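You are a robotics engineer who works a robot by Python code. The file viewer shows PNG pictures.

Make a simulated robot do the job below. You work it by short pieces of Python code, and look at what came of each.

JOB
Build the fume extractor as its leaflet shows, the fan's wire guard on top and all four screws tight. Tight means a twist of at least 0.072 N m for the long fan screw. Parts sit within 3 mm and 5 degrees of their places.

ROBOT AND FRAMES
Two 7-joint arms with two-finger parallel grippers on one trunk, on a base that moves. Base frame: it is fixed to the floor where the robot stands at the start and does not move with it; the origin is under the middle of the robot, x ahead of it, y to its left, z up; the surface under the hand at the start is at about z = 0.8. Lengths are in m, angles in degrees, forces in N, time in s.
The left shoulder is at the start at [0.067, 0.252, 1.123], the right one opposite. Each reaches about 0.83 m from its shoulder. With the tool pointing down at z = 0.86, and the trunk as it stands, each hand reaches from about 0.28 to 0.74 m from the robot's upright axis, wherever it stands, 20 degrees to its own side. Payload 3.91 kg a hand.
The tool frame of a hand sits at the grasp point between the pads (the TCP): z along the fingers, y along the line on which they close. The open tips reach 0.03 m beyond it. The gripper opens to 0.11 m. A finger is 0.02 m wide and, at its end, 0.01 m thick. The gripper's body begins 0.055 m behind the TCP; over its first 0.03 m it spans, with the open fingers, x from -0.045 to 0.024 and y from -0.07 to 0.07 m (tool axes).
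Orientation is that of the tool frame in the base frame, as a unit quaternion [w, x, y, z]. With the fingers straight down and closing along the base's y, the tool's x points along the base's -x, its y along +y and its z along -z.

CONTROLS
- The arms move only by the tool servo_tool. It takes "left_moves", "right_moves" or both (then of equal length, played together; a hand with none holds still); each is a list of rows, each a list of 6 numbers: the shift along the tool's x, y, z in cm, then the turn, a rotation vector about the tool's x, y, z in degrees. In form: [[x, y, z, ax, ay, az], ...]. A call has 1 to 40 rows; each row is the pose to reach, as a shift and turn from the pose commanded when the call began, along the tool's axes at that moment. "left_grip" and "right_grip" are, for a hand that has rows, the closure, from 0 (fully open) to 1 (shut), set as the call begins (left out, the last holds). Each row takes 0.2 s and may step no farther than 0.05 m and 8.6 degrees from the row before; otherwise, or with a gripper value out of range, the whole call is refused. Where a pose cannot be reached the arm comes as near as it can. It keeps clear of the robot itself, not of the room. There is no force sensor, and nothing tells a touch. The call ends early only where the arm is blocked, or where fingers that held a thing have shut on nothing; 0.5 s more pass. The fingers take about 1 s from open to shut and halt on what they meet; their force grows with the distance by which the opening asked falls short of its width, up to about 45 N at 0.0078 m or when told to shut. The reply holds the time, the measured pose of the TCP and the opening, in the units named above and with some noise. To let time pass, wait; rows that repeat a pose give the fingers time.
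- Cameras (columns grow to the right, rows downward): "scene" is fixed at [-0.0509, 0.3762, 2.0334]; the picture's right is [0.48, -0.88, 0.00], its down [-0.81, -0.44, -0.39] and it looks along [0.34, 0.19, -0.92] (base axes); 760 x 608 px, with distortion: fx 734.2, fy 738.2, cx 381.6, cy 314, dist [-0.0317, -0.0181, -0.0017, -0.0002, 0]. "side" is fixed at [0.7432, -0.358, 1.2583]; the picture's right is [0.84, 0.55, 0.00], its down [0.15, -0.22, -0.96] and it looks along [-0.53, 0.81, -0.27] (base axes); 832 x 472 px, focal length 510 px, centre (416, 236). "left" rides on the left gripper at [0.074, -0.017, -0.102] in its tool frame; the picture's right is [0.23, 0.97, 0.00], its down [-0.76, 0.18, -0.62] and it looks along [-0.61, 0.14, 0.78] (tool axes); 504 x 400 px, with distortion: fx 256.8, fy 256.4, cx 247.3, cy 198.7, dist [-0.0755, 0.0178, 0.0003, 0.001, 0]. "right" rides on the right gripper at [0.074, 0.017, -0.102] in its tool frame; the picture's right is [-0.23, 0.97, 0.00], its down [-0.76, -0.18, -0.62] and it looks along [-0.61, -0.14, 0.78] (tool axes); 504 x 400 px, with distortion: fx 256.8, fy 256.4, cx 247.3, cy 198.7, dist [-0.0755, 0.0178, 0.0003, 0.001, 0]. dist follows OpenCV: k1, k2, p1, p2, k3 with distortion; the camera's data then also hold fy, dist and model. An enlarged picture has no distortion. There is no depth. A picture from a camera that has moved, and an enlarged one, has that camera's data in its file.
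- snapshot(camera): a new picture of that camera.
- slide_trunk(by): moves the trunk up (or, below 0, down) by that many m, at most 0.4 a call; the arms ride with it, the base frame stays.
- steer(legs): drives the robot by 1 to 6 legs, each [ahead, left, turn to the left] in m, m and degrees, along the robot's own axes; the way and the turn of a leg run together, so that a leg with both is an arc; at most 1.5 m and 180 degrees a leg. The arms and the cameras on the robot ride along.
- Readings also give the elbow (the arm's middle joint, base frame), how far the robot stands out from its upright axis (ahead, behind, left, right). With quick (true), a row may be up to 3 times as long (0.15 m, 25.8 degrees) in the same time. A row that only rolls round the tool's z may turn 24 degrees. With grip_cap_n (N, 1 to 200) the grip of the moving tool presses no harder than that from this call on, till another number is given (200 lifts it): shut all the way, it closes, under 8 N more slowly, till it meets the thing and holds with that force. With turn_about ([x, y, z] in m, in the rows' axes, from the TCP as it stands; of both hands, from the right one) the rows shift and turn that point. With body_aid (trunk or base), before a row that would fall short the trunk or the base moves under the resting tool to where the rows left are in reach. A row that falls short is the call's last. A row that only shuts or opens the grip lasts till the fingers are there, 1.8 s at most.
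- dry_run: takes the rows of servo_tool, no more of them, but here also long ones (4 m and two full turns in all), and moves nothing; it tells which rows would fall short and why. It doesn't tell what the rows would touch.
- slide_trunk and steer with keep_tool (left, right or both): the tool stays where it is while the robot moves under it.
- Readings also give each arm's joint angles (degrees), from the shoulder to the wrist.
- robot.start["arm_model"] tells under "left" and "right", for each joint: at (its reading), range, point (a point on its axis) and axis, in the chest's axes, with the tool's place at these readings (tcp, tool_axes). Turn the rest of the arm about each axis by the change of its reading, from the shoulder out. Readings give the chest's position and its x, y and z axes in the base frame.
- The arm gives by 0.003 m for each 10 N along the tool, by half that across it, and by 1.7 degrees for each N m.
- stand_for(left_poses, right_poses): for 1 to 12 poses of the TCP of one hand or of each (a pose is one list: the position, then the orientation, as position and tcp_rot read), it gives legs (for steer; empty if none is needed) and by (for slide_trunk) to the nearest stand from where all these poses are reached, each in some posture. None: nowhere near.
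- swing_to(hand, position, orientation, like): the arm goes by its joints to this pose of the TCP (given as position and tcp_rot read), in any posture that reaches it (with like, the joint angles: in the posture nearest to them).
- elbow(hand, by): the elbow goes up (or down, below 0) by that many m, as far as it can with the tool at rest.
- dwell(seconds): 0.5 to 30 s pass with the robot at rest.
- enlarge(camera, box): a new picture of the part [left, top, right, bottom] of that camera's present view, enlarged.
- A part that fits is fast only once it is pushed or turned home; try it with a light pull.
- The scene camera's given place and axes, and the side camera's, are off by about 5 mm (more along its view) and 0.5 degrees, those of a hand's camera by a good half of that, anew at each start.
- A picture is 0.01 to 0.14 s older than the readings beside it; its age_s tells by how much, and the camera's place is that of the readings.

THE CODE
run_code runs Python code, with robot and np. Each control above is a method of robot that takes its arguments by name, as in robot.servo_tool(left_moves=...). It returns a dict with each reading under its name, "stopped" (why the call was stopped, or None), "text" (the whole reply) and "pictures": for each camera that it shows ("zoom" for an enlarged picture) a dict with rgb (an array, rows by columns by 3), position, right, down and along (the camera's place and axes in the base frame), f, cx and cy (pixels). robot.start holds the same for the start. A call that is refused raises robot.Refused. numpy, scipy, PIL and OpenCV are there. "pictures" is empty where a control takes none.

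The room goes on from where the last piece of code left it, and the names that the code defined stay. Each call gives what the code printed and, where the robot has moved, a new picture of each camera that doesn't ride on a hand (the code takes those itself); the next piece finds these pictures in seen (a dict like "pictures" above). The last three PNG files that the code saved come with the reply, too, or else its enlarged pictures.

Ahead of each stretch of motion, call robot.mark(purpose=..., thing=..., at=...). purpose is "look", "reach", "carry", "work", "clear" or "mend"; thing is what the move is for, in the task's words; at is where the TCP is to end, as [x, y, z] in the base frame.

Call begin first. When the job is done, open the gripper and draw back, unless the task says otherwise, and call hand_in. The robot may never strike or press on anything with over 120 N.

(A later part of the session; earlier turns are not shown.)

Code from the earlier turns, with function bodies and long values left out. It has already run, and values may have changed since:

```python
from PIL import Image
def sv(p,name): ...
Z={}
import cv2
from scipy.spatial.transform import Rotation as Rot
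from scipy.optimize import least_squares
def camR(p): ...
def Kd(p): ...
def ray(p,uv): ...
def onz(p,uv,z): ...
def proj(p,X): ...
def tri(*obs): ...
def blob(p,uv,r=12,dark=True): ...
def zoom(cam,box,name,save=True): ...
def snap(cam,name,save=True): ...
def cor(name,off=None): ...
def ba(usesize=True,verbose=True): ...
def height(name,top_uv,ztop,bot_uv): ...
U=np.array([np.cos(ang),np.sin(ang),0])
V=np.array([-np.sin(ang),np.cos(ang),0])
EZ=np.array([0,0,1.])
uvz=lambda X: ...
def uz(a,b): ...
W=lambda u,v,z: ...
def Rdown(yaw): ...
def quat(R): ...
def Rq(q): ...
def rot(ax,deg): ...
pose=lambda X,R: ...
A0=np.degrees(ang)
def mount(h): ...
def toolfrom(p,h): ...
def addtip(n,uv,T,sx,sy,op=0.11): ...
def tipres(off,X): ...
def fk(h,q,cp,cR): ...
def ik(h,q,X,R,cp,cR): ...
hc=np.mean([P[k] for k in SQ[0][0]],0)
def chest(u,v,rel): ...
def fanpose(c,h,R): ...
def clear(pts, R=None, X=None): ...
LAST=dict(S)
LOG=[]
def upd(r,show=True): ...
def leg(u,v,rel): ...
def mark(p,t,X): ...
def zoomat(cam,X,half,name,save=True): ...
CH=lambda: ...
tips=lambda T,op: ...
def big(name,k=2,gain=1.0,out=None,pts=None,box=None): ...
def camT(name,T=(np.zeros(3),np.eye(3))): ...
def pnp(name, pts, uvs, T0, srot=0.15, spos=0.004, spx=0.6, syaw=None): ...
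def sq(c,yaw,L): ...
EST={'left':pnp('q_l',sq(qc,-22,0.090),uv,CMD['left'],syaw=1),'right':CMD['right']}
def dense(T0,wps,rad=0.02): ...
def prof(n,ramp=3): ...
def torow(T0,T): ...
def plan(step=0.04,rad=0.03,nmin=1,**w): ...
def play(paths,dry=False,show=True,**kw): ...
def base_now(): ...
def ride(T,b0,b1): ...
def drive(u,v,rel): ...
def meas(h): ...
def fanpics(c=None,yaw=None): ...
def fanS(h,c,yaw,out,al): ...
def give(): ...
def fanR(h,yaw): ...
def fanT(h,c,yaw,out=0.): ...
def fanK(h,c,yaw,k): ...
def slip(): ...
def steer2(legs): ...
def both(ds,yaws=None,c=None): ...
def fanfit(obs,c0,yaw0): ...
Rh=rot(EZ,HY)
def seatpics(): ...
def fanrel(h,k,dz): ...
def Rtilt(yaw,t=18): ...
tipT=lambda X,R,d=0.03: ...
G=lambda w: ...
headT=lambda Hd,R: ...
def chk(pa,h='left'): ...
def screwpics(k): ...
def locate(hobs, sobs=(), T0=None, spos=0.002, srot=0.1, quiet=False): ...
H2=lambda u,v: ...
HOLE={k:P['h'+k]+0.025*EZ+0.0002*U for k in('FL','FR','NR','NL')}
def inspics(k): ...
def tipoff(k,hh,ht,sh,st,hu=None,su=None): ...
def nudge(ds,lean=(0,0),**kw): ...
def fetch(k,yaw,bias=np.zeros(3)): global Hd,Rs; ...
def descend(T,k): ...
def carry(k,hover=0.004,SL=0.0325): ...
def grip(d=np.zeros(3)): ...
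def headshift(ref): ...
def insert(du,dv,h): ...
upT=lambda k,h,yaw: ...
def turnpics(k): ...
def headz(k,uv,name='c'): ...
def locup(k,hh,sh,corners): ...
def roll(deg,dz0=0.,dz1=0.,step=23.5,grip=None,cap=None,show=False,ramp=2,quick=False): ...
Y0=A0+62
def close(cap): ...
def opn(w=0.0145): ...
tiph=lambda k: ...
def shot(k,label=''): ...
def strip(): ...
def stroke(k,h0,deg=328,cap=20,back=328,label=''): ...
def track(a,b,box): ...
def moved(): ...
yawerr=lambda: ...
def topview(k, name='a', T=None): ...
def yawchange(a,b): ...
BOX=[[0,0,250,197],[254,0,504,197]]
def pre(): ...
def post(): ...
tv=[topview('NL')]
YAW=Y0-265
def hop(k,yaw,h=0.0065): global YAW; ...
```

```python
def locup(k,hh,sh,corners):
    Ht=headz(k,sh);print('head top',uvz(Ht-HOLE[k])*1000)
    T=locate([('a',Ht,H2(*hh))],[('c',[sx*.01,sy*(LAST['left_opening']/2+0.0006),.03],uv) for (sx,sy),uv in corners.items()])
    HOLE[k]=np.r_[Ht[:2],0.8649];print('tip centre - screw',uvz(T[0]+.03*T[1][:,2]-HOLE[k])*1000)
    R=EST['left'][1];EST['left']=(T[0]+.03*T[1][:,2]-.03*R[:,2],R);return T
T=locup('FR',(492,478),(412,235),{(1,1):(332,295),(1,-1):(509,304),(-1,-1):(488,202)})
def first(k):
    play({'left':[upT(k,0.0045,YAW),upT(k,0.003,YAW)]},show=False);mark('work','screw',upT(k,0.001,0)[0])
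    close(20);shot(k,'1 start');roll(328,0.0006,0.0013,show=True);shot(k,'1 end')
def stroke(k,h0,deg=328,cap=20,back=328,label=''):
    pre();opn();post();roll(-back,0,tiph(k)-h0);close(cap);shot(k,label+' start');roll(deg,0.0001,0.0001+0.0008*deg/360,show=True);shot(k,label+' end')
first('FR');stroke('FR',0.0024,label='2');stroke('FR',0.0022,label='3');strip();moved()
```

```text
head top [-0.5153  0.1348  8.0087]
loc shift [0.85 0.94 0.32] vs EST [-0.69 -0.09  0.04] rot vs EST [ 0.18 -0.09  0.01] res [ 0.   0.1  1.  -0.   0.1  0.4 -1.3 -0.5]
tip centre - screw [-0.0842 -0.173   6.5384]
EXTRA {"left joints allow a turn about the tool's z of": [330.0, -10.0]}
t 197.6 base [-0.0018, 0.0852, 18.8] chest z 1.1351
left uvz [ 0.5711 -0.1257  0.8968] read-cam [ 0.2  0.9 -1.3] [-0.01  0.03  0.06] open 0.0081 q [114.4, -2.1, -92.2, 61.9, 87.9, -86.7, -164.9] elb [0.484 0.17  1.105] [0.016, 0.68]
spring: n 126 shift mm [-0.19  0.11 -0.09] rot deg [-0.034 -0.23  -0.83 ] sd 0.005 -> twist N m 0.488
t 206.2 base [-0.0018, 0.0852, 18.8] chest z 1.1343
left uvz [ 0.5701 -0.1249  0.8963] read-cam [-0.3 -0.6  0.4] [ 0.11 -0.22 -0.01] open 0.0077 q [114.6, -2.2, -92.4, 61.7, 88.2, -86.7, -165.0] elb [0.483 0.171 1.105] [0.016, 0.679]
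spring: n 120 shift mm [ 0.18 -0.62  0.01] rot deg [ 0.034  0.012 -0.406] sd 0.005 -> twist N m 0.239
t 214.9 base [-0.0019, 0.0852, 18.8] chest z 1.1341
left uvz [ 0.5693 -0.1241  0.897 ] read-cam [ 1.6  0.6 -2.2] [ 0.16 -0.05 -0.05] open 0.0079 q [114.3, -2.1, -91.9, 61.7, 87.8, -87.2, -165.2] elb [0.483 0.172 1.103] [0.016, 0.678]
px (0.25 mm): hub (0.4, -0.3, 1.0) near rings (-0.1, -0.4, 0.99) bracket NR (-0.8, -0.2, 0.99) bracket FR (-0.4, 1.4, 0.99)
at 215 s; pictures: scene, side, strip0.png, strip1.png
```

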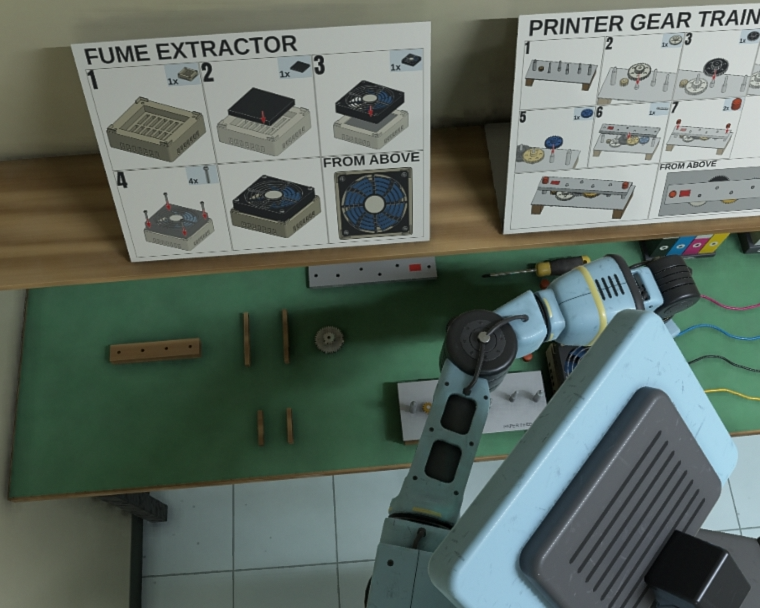

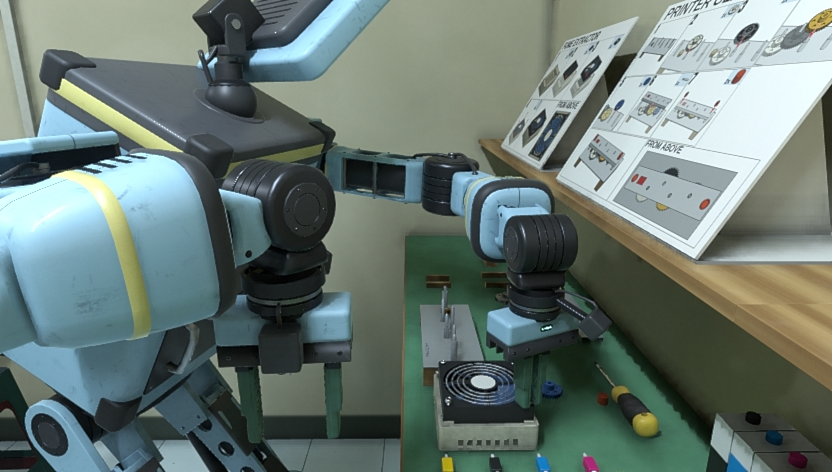

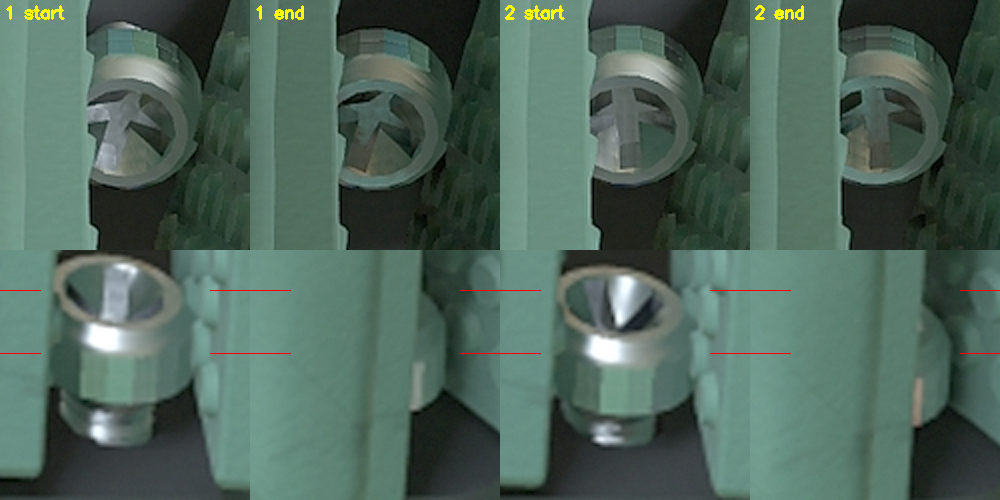

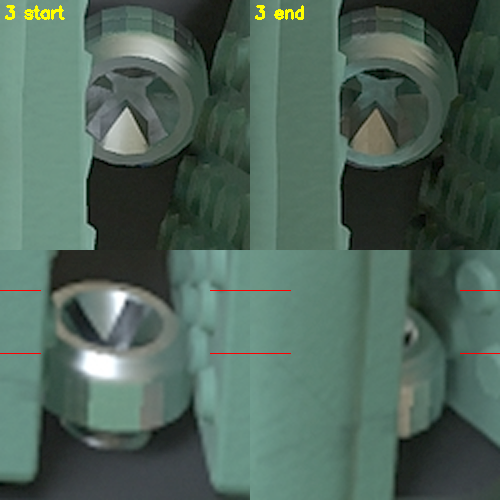

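```python
def stroke(k,h0,deg=328,cap=20,back=328,label='',opened=False):
    if not opened: opn()
    roll(-back,0,tiph(k)-h0);close(cap);shot(k,label+' start');roll(deg,0.0001,0.0001+0.0008*min(deg,328 if cap<30 else 180)/360,show=True);shot(k,label+' end')
def release():
    upd(robot.dwell(seconds=0.5),False);print('yaw lag',yawerr());pre();opn();post()
stroke('FR',0.002,label='4');stroke('FR',0.0018,label='5');release()
stroke('FR',0.0015,deg=250,cap=45,label='6',opened=True);tv=[topview('FR')];moved();release();shot('FR','open');strip()
```

```text
t 223.5 base [-0.0018, 0.0852, 18.8] chest z 1.1337
left uvz [ 0.57   -0.1244  0.8965] read-cam [ 0.2  1.4 -0.6] [ 0.01 -0.1  -0.07] open 0.0079 q [114.6, -1.9, -92.1, 62.2, 87.9, -86.7, -164.9] elb [0.484 0.17  1.104] [0.017, 0.68]
t 232.4 base [-0.0018, 0.0852, 18.8] chest z 1.135
left uvz [ 0.5706 -0.1251  0.8969] read-cam [-1.3  1.  -1.6] [-0.06 -0.02 -0.03] open 0.0079 q [114.5, -2.0, -92.3, 61.9, 87.9, -86.6, -164.8] elb [0.484 0.17  1.105] [0.016, 0.68]
yaw lag -0.05
spring: n 123 shift mm [-0.04  0.01 -0.  ] rot deg [-0.008  0.008 -0.004] sd 0.003 -> twist N m 0.002
t 240.6 base [-0.0018, 0.0852, 18.8] chest z 1.1333
left uvz [ 0.5713 -0.1255  0.8954] read-cam [-0.7 -1.   0.6] [0.06 0.05 0.18] open 0.0078 q [114.7, -2.0, -92.3, 62.0, 88.1, -86.4, -86.9] elb [0.483 0.17  1.104] [0.018, 0.68]
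px (0.25 mm): hub (0.6, 0.6, 1.0) near rings (0.2, 0.6, 0.99) bracket NR (-1.6, 0.3, 0.98) bracket FR (-0.7, 2.7, 0.98)
yaw lag -0.13
spring: n 274 shift mm [-0.51  0.96  0.03] rot deg [-0.005  0.015 -0.005] sd 0.003 -> twist N m 0.003
at 242 s; pictures: scene, side, strip0.png, strip1.png
```

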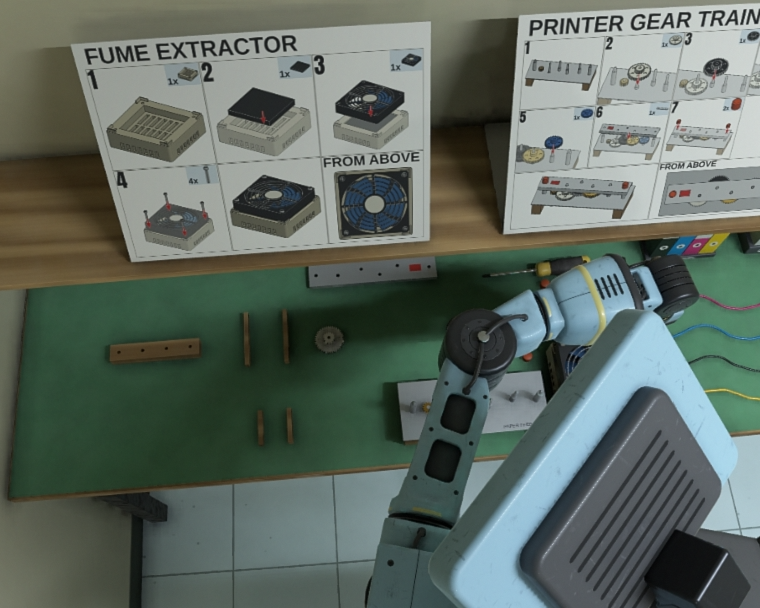

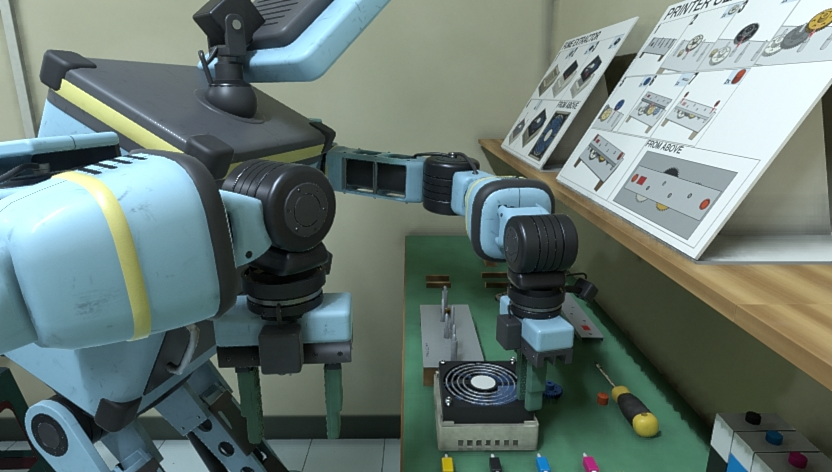

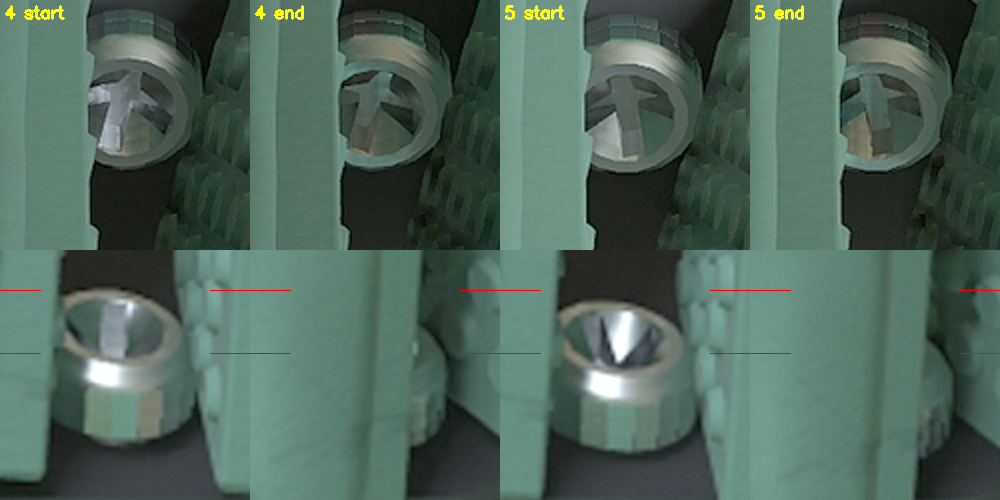

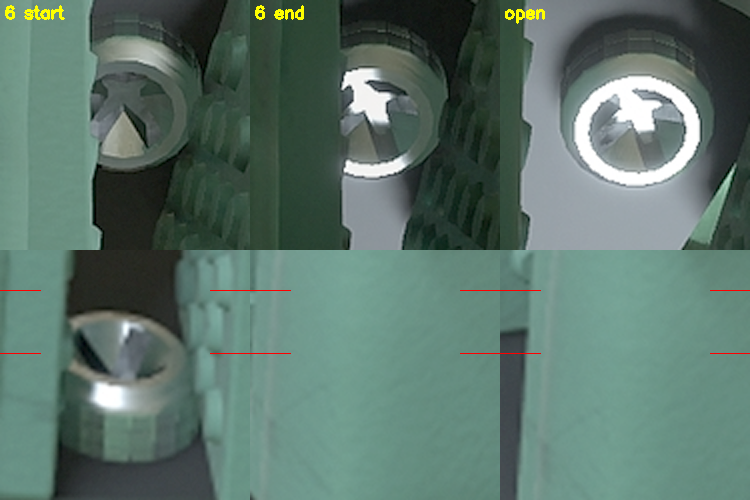

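```python
YAW=YAW-250
mark('work','screw',EST['left'][0]+0.003*EZ)
close(3);print(LAST['left_opening']);shot('FR','3N');moved()
X,R=EST['left'];play({'left':[(X+z*EZ,R) for z in(0.001,0.002,0.003)]});shot('FR','pull');moved();big('hs2',1,1.5);strip()
```

```text
0.0086
px (0.25 mm): hub (-0.2, -0.6, 1.0) near rings (-0.4, -0.7, 0.99) bracket NR (-1.2, -0.6, 0.99) bracket FR (-0.9, 0.7, 0.98)
t 243.3 base [-0.0019, 0.0852, 18.8] chest z 1.1334
left uvz [ 0.571  -0.1257  0.8975] read-cam [ 0.  -0.1 -2. ] [0.02 0.07 0.1 ] open 0.0087 q [114.7, -2.0, -92.3, 62.0, 88.1, -86.6, -86.9] elb [0.483 0.17  1.104] [0.017, 0.68]
EXTRA {"left joints allow a turn about the tool's z of": [80.0, -260.0]}
px (0.25 mm): hub (-0.4, -0.4, 1.0) near rings (-0.7, -0.4, 0.99) bracket NR (-1.8, -0.4, 0.99) bracket FR (-1.3, 1.2, 0.98)
at 243 s; pictures: scene, side, hs2.png, strip0.png
```

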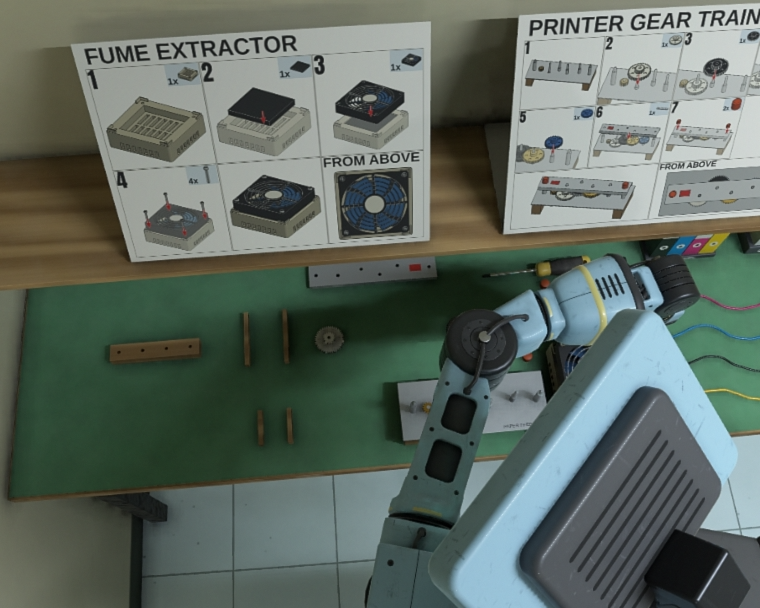

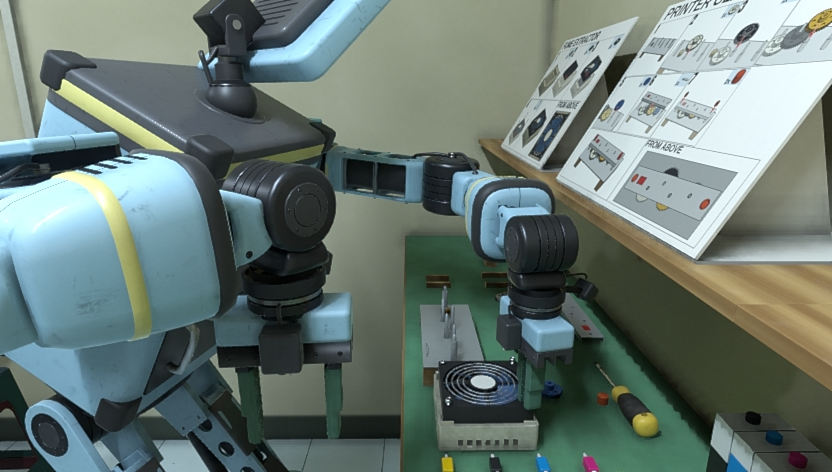

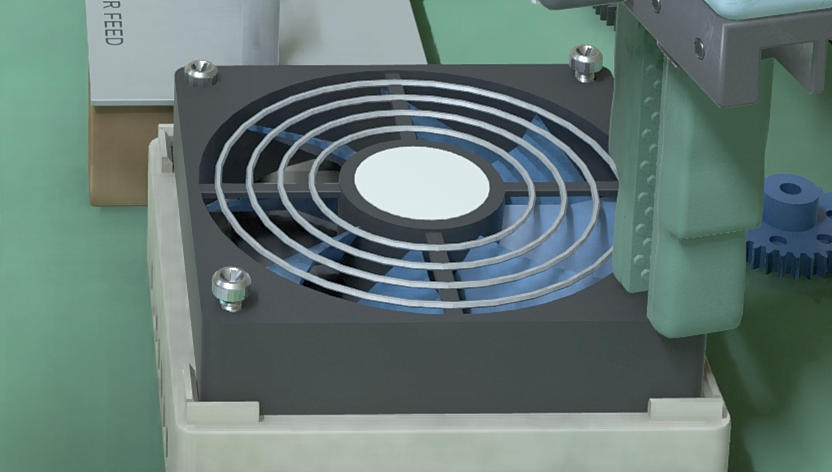

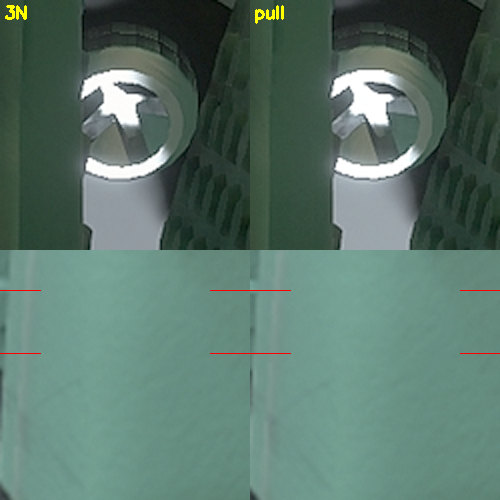

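```python
X,R=EST['left'];play({'left':[(X+z*EZ,R) for z in(0.001,0.002)]});shot('FR','pull5');moved();big('hs2',1,1.5);strip()
print(tiph('FR'));turnpics('FR')
```

```text
STOPPED clock: 244.4
left_position: [0.5439, 0.2139, 0.8995]
left_tcp_rot: [0.001, 0.915, 0.404, 0.002]
left_opening: 0.0
left_joint angles: [115.1, -1.8, -92.0, 62.3, 88.2, -86.8, -86.8]
left_elbow: [0.3051, 0.4107, 1.1074]
right_position: [0.425, -0.0799, 0.9803]
right_tcp_rot: [0.001, 0.434, 0.901, 0.002]
right_opening: 0.0595
right_joint angles: [124.5, 71.7, -87.1, 137.0, -82.0, 94.5, -44.2]
right_elbow: [0.3655, -0.3823, 1.139]
left joints allow a turn about the tool's z of: [80.0, -260.0]
trunk travel left (down, up): [-0.388, 0.126]
robot x, y, heading: [-0.0018, 0.0852, 18.8]
stands out: [0.639, 0.295, 0.309, 0.623]
chest position: [0.0435, 0.0993, 1.1334]
chest axes: [[0.8375, 0.2831, -0.4674], [-0.3202, 0.9473, 0.0], [0.4428, 0.1497, 0.884]]
stopped in row 2 (left hand): the held thing left the tool; the commanded pose is now the measured one
t 244.4 base [-0.0018, 0.0852, 18.8] chest z 1.1334
left uvz [ 0.5711 -0.1266  0.9018] read-cam [-1.   1.1 -2.3] [-0.05  0.06  0.  ] open 0.0 q [115.1, -1.8, -92.0, 62.3, 88.2, -86.8, -86.8] elb [0.484 0.171 1.107] [0.016, 0.679]
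EXTRA {"left joints allow a turn about the tool's z of": [80.0, -260.0], 'stopped in row 2 (left hand)': 'the held thing left the tool; the commanded pose is now the measured one'}
Traceback (most recent call last):
  File "code97", line 2, in <module>
    X,R=EST['left'];play({'left':[(X+z*EZ,R) for z in(0.001,0.002)]});shot('FR','pull5');moved();big('hs2',1,1.5);strip()
                    ~~~~^^^^^^^^^^^^^^^^^^^^^^^^^^^^^^^^^^^^^^^^^^^^^
  File "code25", line 31, in play
    if r['stopped']: raise RuntimeError('stopped')
                     ^^^^^^^^^^^^^^^^^^^^^^^^^^^^^
RuntimeError: stopped
at 244 s; pictures: scene, side
```

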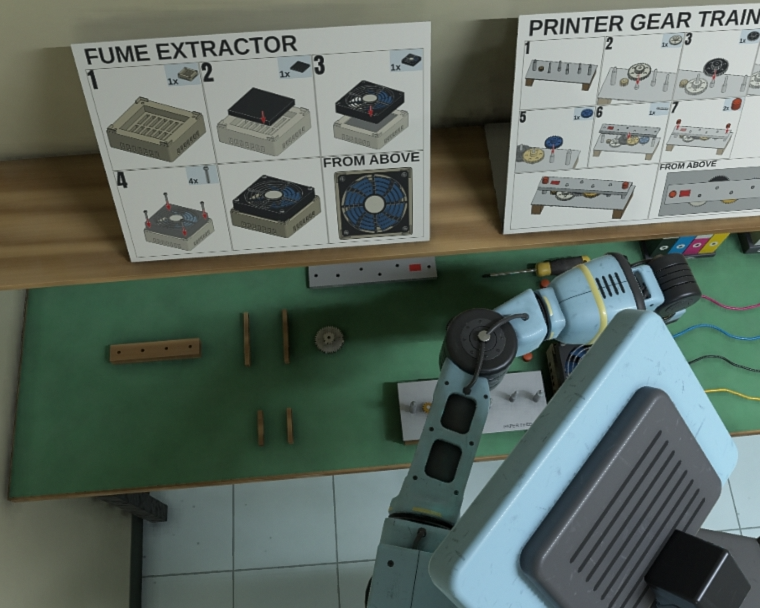

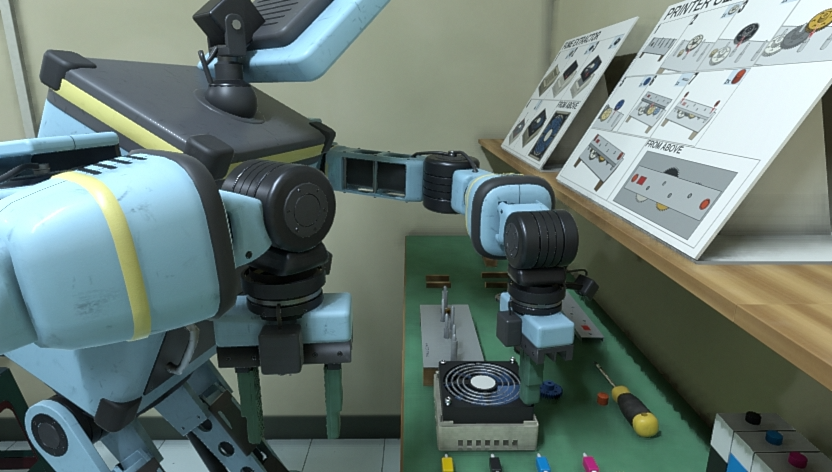

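```python
moved();print(YAW,np.degrees(np.arctan2(-EST['left'][1][0,1],EST['left'][1][1,1])),uvz(meas('left')[0]-EST['left'][0])*1000)
hop('FL',A0+81);zoomat('side',HOLE['FR']+0.008*EZ,35,'FRdone',False);big('FRdone',1,1.5,pts=proj(cor('FRdone'),[HOLE['FR']+0.004*EZ]))
```

```text
px (0.25 mm): hub (-0.6, 0.6, 1.0) near rings (-1.2, 0.7, 0.99) bracket NR (-3.7, -0.1, 0.99) bracket FR (-2.4, 3.2, 0.99)
-132.1684733422931 -132.16847334229314 [ 0.4033 -1.9683 -0.2693]
31
t 251.0 base [-0.0018, 0.0852, 18.8] chest z 1.1339
left uvz [ 0.5724 -0.0193  0.9011] read-cam [-0.5 -1.8 -2.3] [ 0.07  0.12 -0.  ] open 0.0179 q [112.9, 17.8, -89.3, 86.5, 85.2, -88.9, 164.5] elb [0.507 0.283 1.097] [0.016, 0.567]
at 251 s; pictures: scene, side, a.png, c.png, FRdone.png
```

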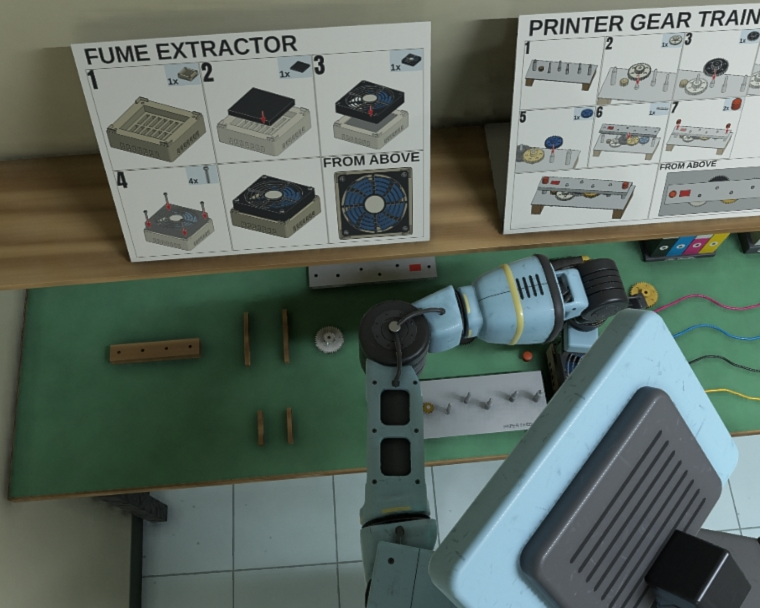

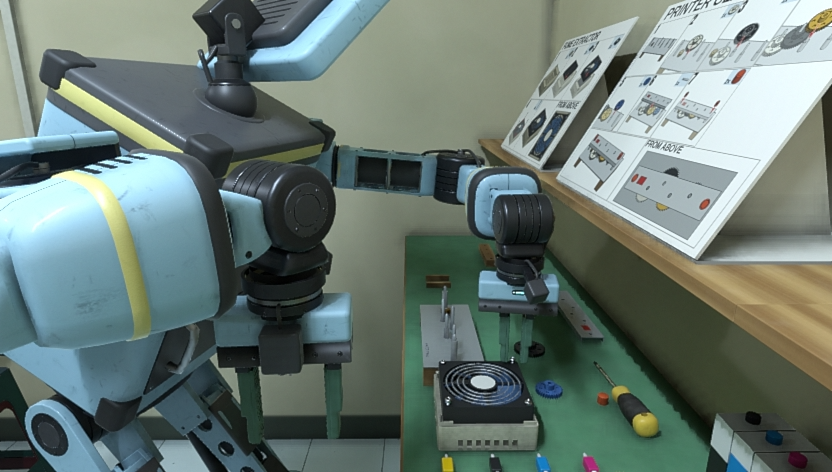

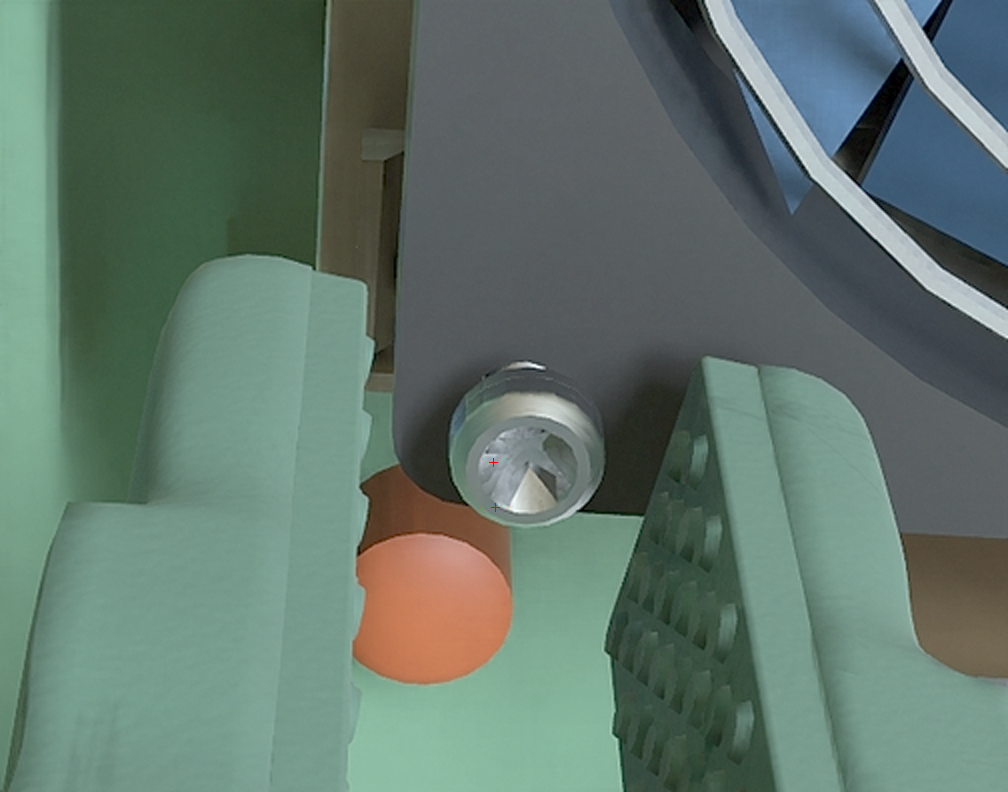

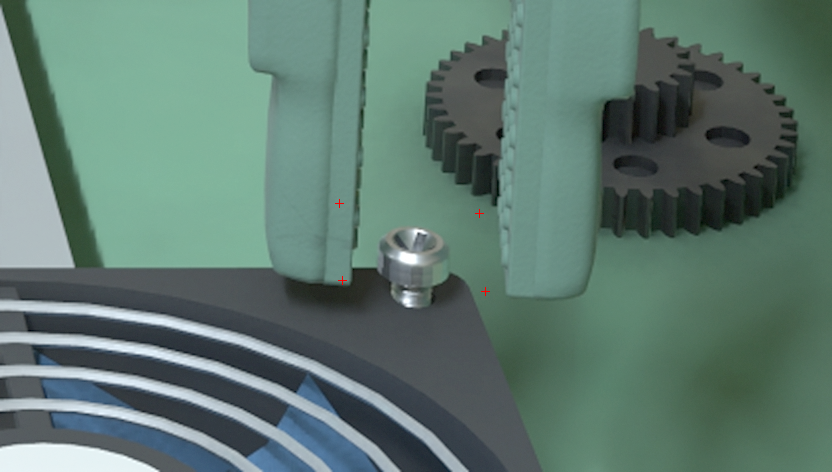

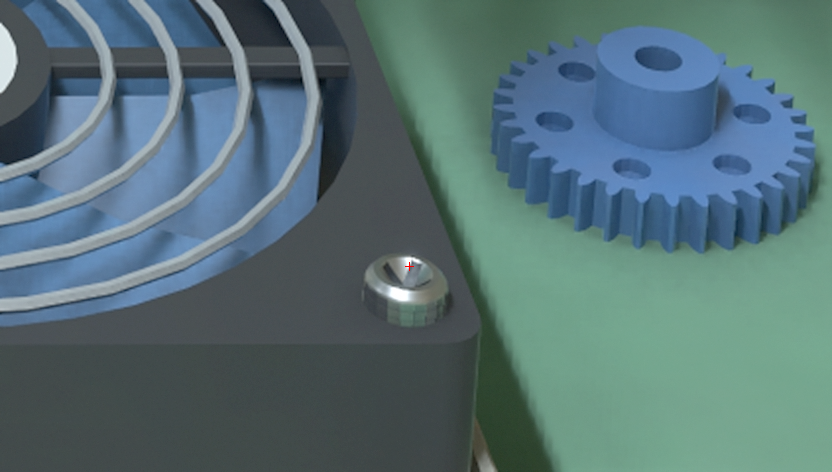

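```python
def sethole(k,uv):
    X=onz(cor('c'),uv,0.8649+0.00802);print('screw moved',uvz(X-HOLE[k])*1000);HOLE[k]=np.r_[X[:2],0.8649]
sethole('FL',(415,241))
T=locup('FL',(528,470),(415,241),{(1,1):(352,286),(1,-1):(505,295)})
first('FL');stroke('FL',0.0024,label='2');stroke('FL',0.0022,label='3');stroke('FL',0.002,label='4');strip();moved()
```

```text
screw moved [ 0.1291 -1.3144  8.02  ]
head top [0.   0.   8.02]
loc shift [-0.24  0.82  0.92] vs EST [ 1.84 -0.45 -0.51] rot vs EST [ 0.16 -0.19 -0.34] res [-0.6 -0.4  0.6 -0.6  0.8  1.2]
tip centre - screw [1.837  0.8797 5.9858]
EXTRA {"left joints allow a turn about the tool's z of": [330.0, -10.0]}
t 256.4 base [-0.0018, 0.0852, 18.8] chest z 1.1335
left uvz [ 0.5686 -0.0209  0.8978] read-cam [-0.2  1.4 -0.2] [-0.12  0.1   0.04] open 0.008 q [115.6, 17.7, -93.5, 86.8, 88.0, -85.5, -162.8] elb [0.508 0.282 1.11 ] [0.018, 0.568]
t 264.9 base [-0.0018, 0.0851, 18.8] chest z 1.1332
left uvz [ 0.5687 -0.0204  0.8962] read-cam [ 1.1 -0.1 -1. ] [-0.07  0.01  0.1 ] open 0.0079 q [115.9, 17.7, -93.7, 87.0, 88.1, -85.5, -162.7] elb [0.509 0.283 1.11 ] [0.018, 0.567]
t 274.0 base [-0.0018, 0.0852, 18.8] chest z 1.134
left uvz [ 0.5697 -0.0211  0.8965] read-cam [-0.8 -1.6 -0.8] [-0.17  0.02 -0.  ] open 0.0079 q [115.8, 17.6, -94.0, 86.9, 88.1, -85.1, -162.6] elb [0.51  0.282 1.111] [0.018, 0.568]
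t 283.9 base [-0.0018, 0.0852, 18.8] chest z 1.1335
left uvz [ 0.5683 -0.0211  0.8959] read-cam [-0.9 -0.2 -1.9] [-0.02  0.04 -0.04] open 0.0076 q [115.7, 17.5, -93.5, 86.7, 88.1, -85.7, -162.6] elb [0.508 0.281 1.11 ] [0.019, 0.569]
px (0.25 mm): hub (-5.4, 0.6, 1.0) near rings (-5.8, 0.7, 0.99) bracket NR (-7.6, 0.6, 0.98) bracket FR (-6.7, 2.6, 0.99)
at 284 s; pictures: scene, side, strip0.png, strip1.png
```

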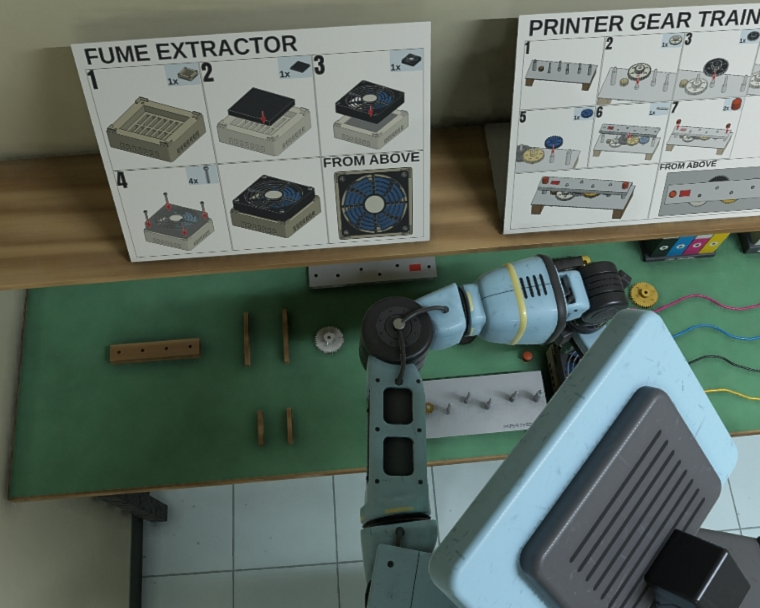

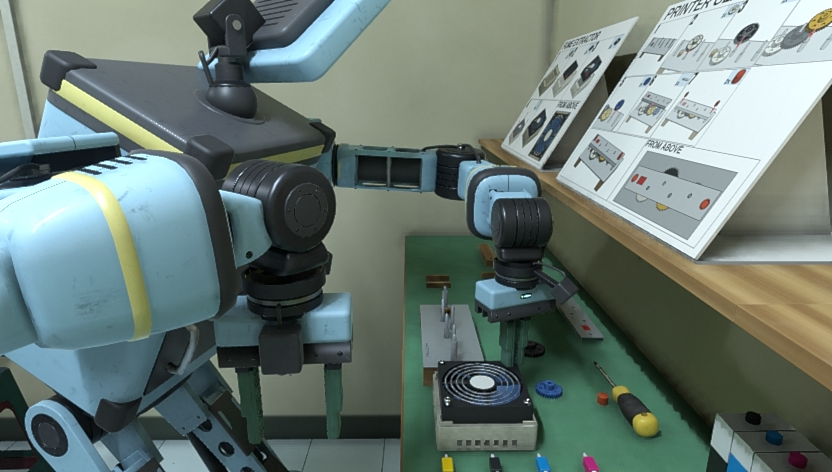

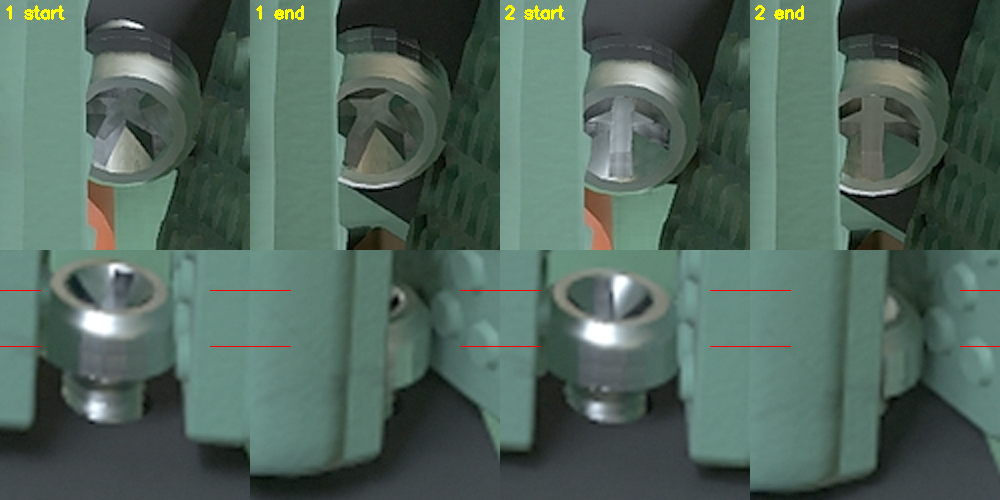

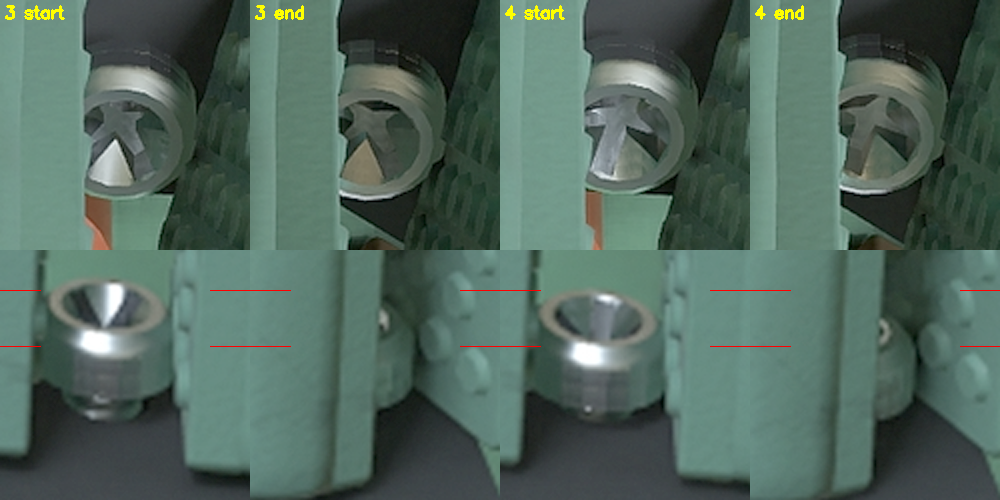

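```python
def lags(n,y0):
    for l,T in LOG[-n:]:
        R=Rot.from_matrix([Rq(l['left_tcp_rot']),T['left'][1]]).mean().as_matrix();R2=fk('left',l['left_joint angles'],np.zeros(3),np.array(LAST['chest axes']).T)[1]
        f=lambda R:round(float((y0-np.degrees(np.arctan2(-R[0,1],R[1,1]))+5)%360-5),2)
        if f(R)>10: print((l['clock'],l['left_opening'],f(R),f(R2)),end=' ')
    print()
stroke('FL',0.0019,label='5');stroke('FL',0.0016,deg=235,cap=45,label='6');moved();opn();shot('FL','open');strip();lags(26,YAW);YAW-=235
```

```text
t 293.3 base [-0.0018, 0.0852, 18.8] chest z 1.1357
left uvz [ 0.5697 -0.0211  0.8962] read-cam [ 0.1 -0.1 -1.3] [ 0.01 -0.08  0.04] open 0.0079 q [115.6, 17.5, -93.7, 86.7, 87.9, -85.4, -162.7] elb [0.508 0.281 1.112] [0.018, 0.569]
t 300.8 base [-0.0018, 0.0851, 18.8] chest z 1.1353
left uvz [ 0.5688 -0.0219  0.8978] read-cam [-1.1 -0.6 -1.3] [ 0.02 -0.07 -0.07] open 0.0077 q [115.5, 17.8, -93.4, 87.2, 87.6, -85.4, -69.2] elb [0.508 0.282 1.111] [0.019, 0.568]
px (0.25 mm): hub (-3.4, 0.7, 1.0) near rings (-4.3, 0.7, 0.99) bracket NR (-8.3, -0.6, 0.98) bracket FR (-6.4, 3.8, 0.99)
(244.4, 0.0, 247.19, 247.16) (256.4, 0.008, 328.32, 328.2) (256.9, 0.0149, 328.4, 328.51) (264.9, 0.0079, 328.35, 328.3) (265.4, 0.0148, 328.37, 328.4) (274.0, 0.0079, 328.18, 328.21) (275.3, 0.0153, 328.24, 328.2) (283.9, 0.0076, 328.16, 328.1) (285.2, 0.015, 328.17, 328.19) (293.3, 0.0079, 328.32, 328.22) (293.8, 0.0147, 328.34, 328.33) (300.8, 0.0077, 234.95, 234.93) (301.9, 0.0146, 235.02, 235.04)
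at 302 s; pictures: scene, side, strip0.png, strip1.png
```

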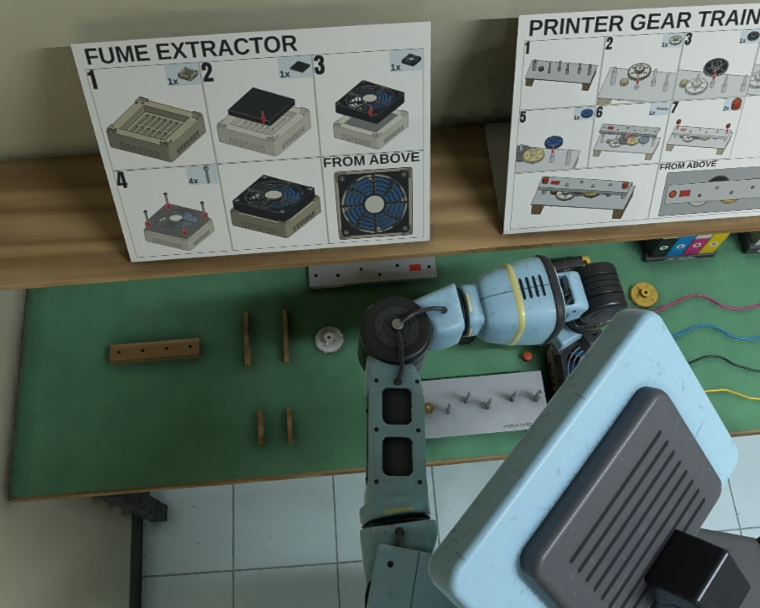

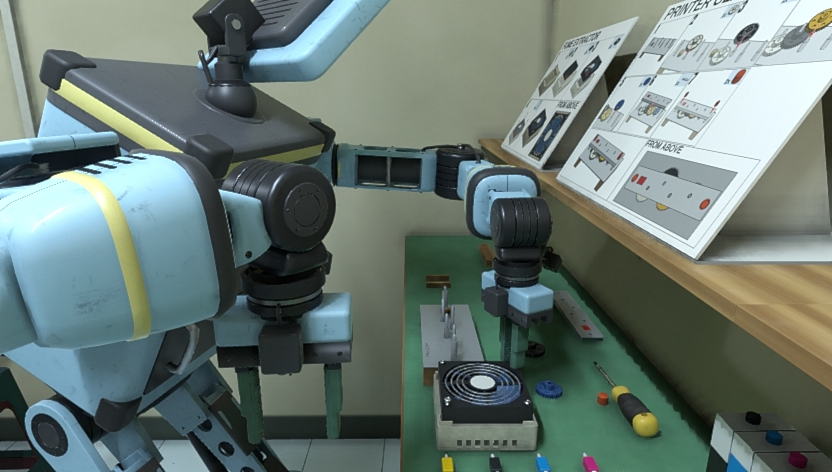

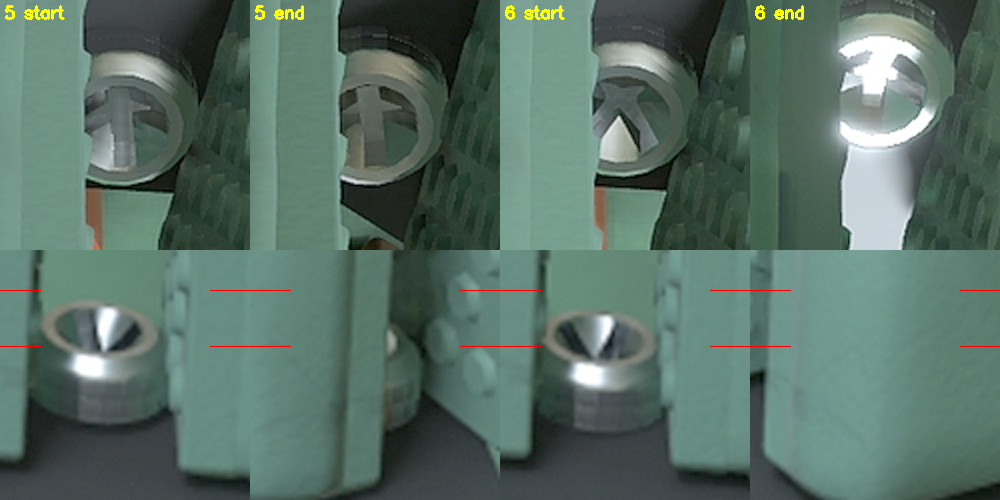

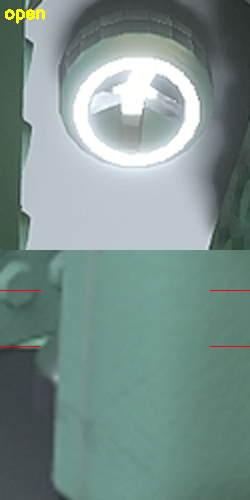

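```python
print(YAW, A0, HOLE)
print(uvz(EST['left'][0]))
```

```text
-120.16847334229311 33.83152665770689 {'FL': array([0.4844, 0.3007, 0.8649]), 'FR': array([0.543 , 0.2148, 0.8649]), 'NR': array([0.4569, 0.1555, 0.8649]), 'NL': array([0.3972, 0.242 , 0.8649])}
[ 0.5697 -0.0199  0.896 ]
at 302 s; pictures: none, as the robot has not moved
```

```python
hop('NR',A0+64)
zoomat('side',HOLE['FL']+0.008*EZ,35,'fl',False)
big('fl',1,1.5,pts=[HOLE['FL']+0.004*EZ,HOLE['FL']+0.008*EZ])
print(LAST['left_joint angles'],LAST['left_opening'])
```

```text
27
t 307.7 base [-0.0018, 0.0852, 18.8] chest z 1.1338
left uvz [ 0.4652 -0.1263  0.9012] read-cam [-0.1  0.6 -1.4] [-0.11 -0.05 -0.  ] open 0.0176 q [113.9, 0.0, -91.2, 84.8, 86.0, -88.6, 164.1] elb [0.488 0.181 1.101] [0.088, 0.669]
Traceback (most recent call last):
  File "code102", line 3, in <module>
    big('fl',1,1.5,pts=[HOLE['FL']+0.004*EZ,HOLE['FL']+0.008*EZ])
    ~~~^^^^^^^^^^^^^^^^^^^^^^^^^^^^^^^^^^^^^^^^^^^^^^^^^^^^^^^^^^
  File "code23", line 7, in big
    for u,v in pts: cv2.drawMarker(im,(int(round(u*k-.5)),int(round(v*k-.5))),(255,0,0),cv2.MARKER_CROSS,9,1)
        ^^^
ValueError: too many values to unpack (expected 2)
at 308 s; pictures: scene, side, a.png, c.png
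```

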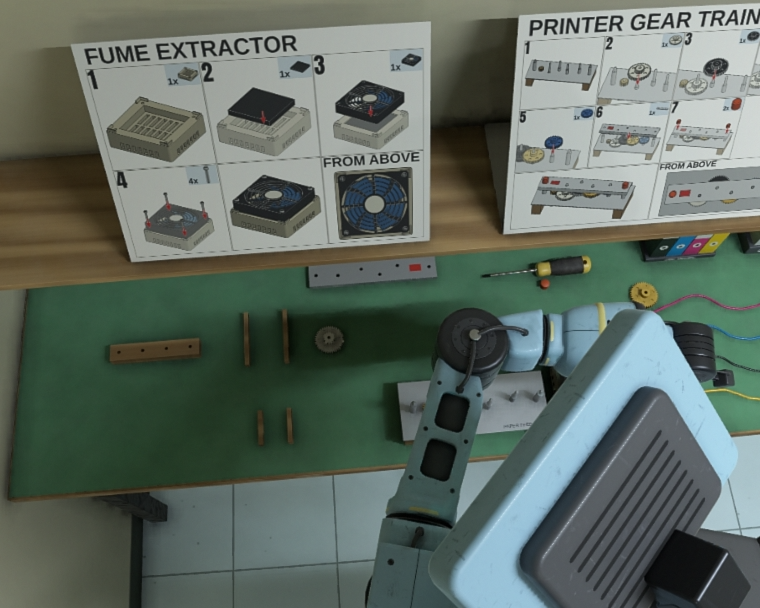

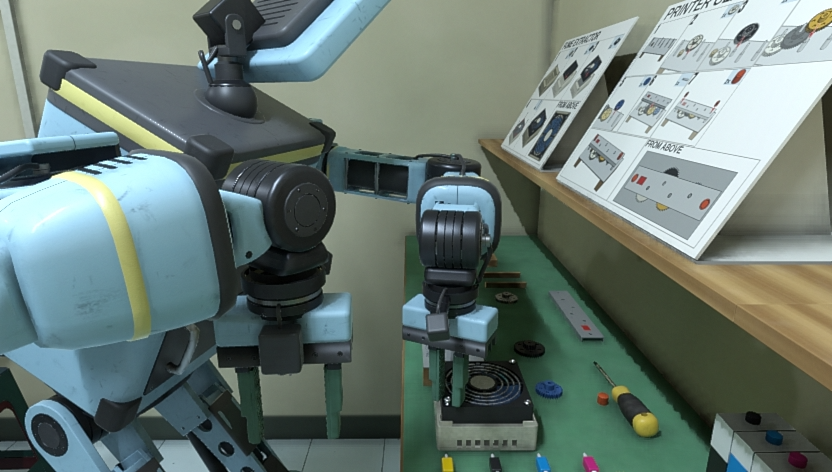

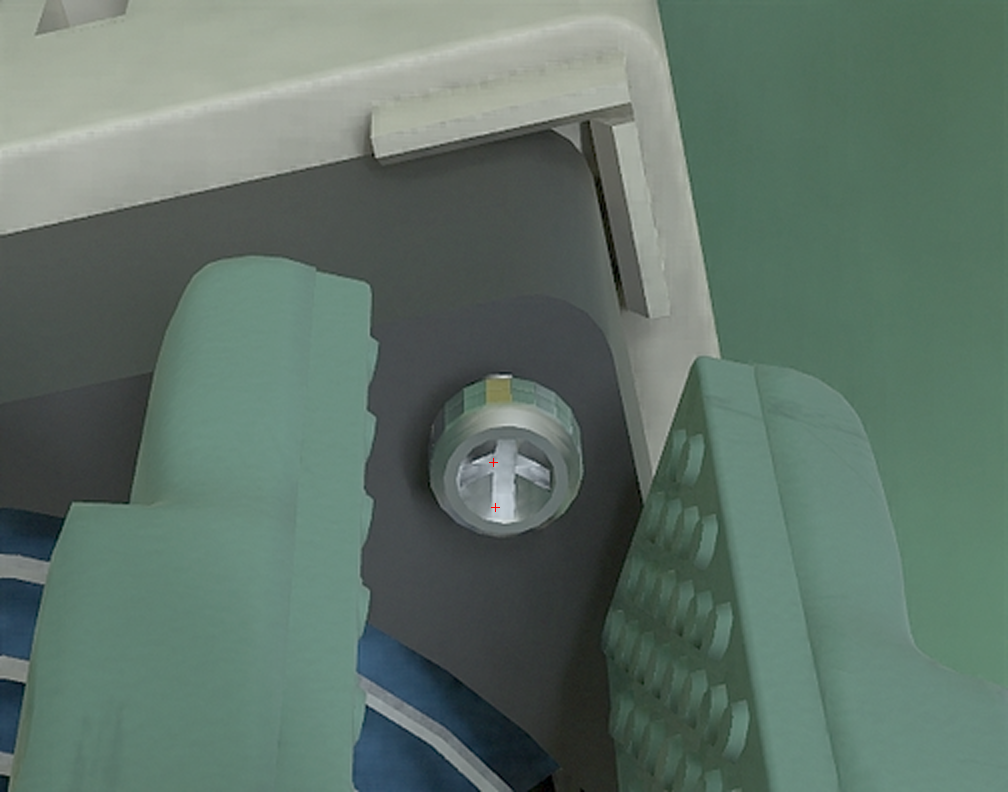

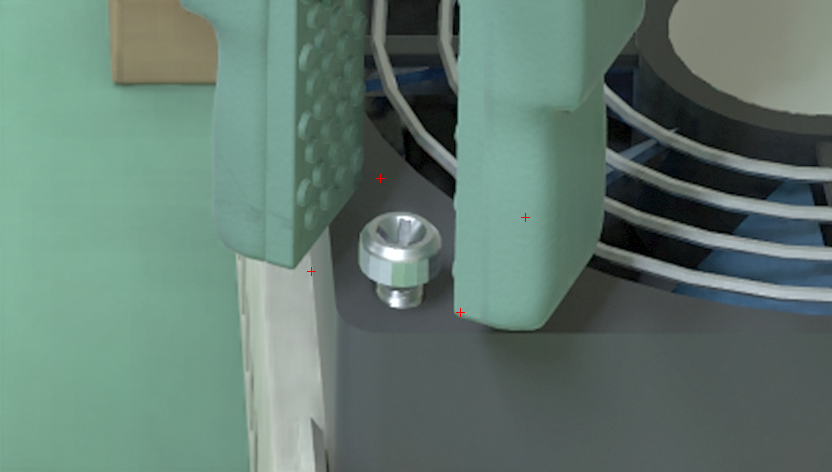

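```python
X,R=EST['left']
for sx in (1,-1):
    for sy in (1,-1):
        print(sx,sy,proj(cor('c'),X+R@np.array([sx*.01,sy*(LAST['left_opening']/2+0.0006),.03])))
im=Z['c']['rgb'][180:340,270:480]
Image.fromarray(cv2.resize((255*(im/255.)**(1/1.5)).astype(np.uint8),None,fx=5,fy=5,interpolation=cv2.INTER_CUBIC)).save('cc.png')
big('fl',1,1.5,pts=proj(cor('fl'),np.array([HOLE['FL']+0.004*EZ,HOLE['FL']+0.008*EZ])))
```

```text
1 1 [[306.3013 269.8751]]
1 -1 [[465.1973 313.4531]]
-1 1 [[375.3494 177.4061]]
-1 -1 [[530.9441 218.7893]]
at 308 s; pictures: cc.png, fl.png
```

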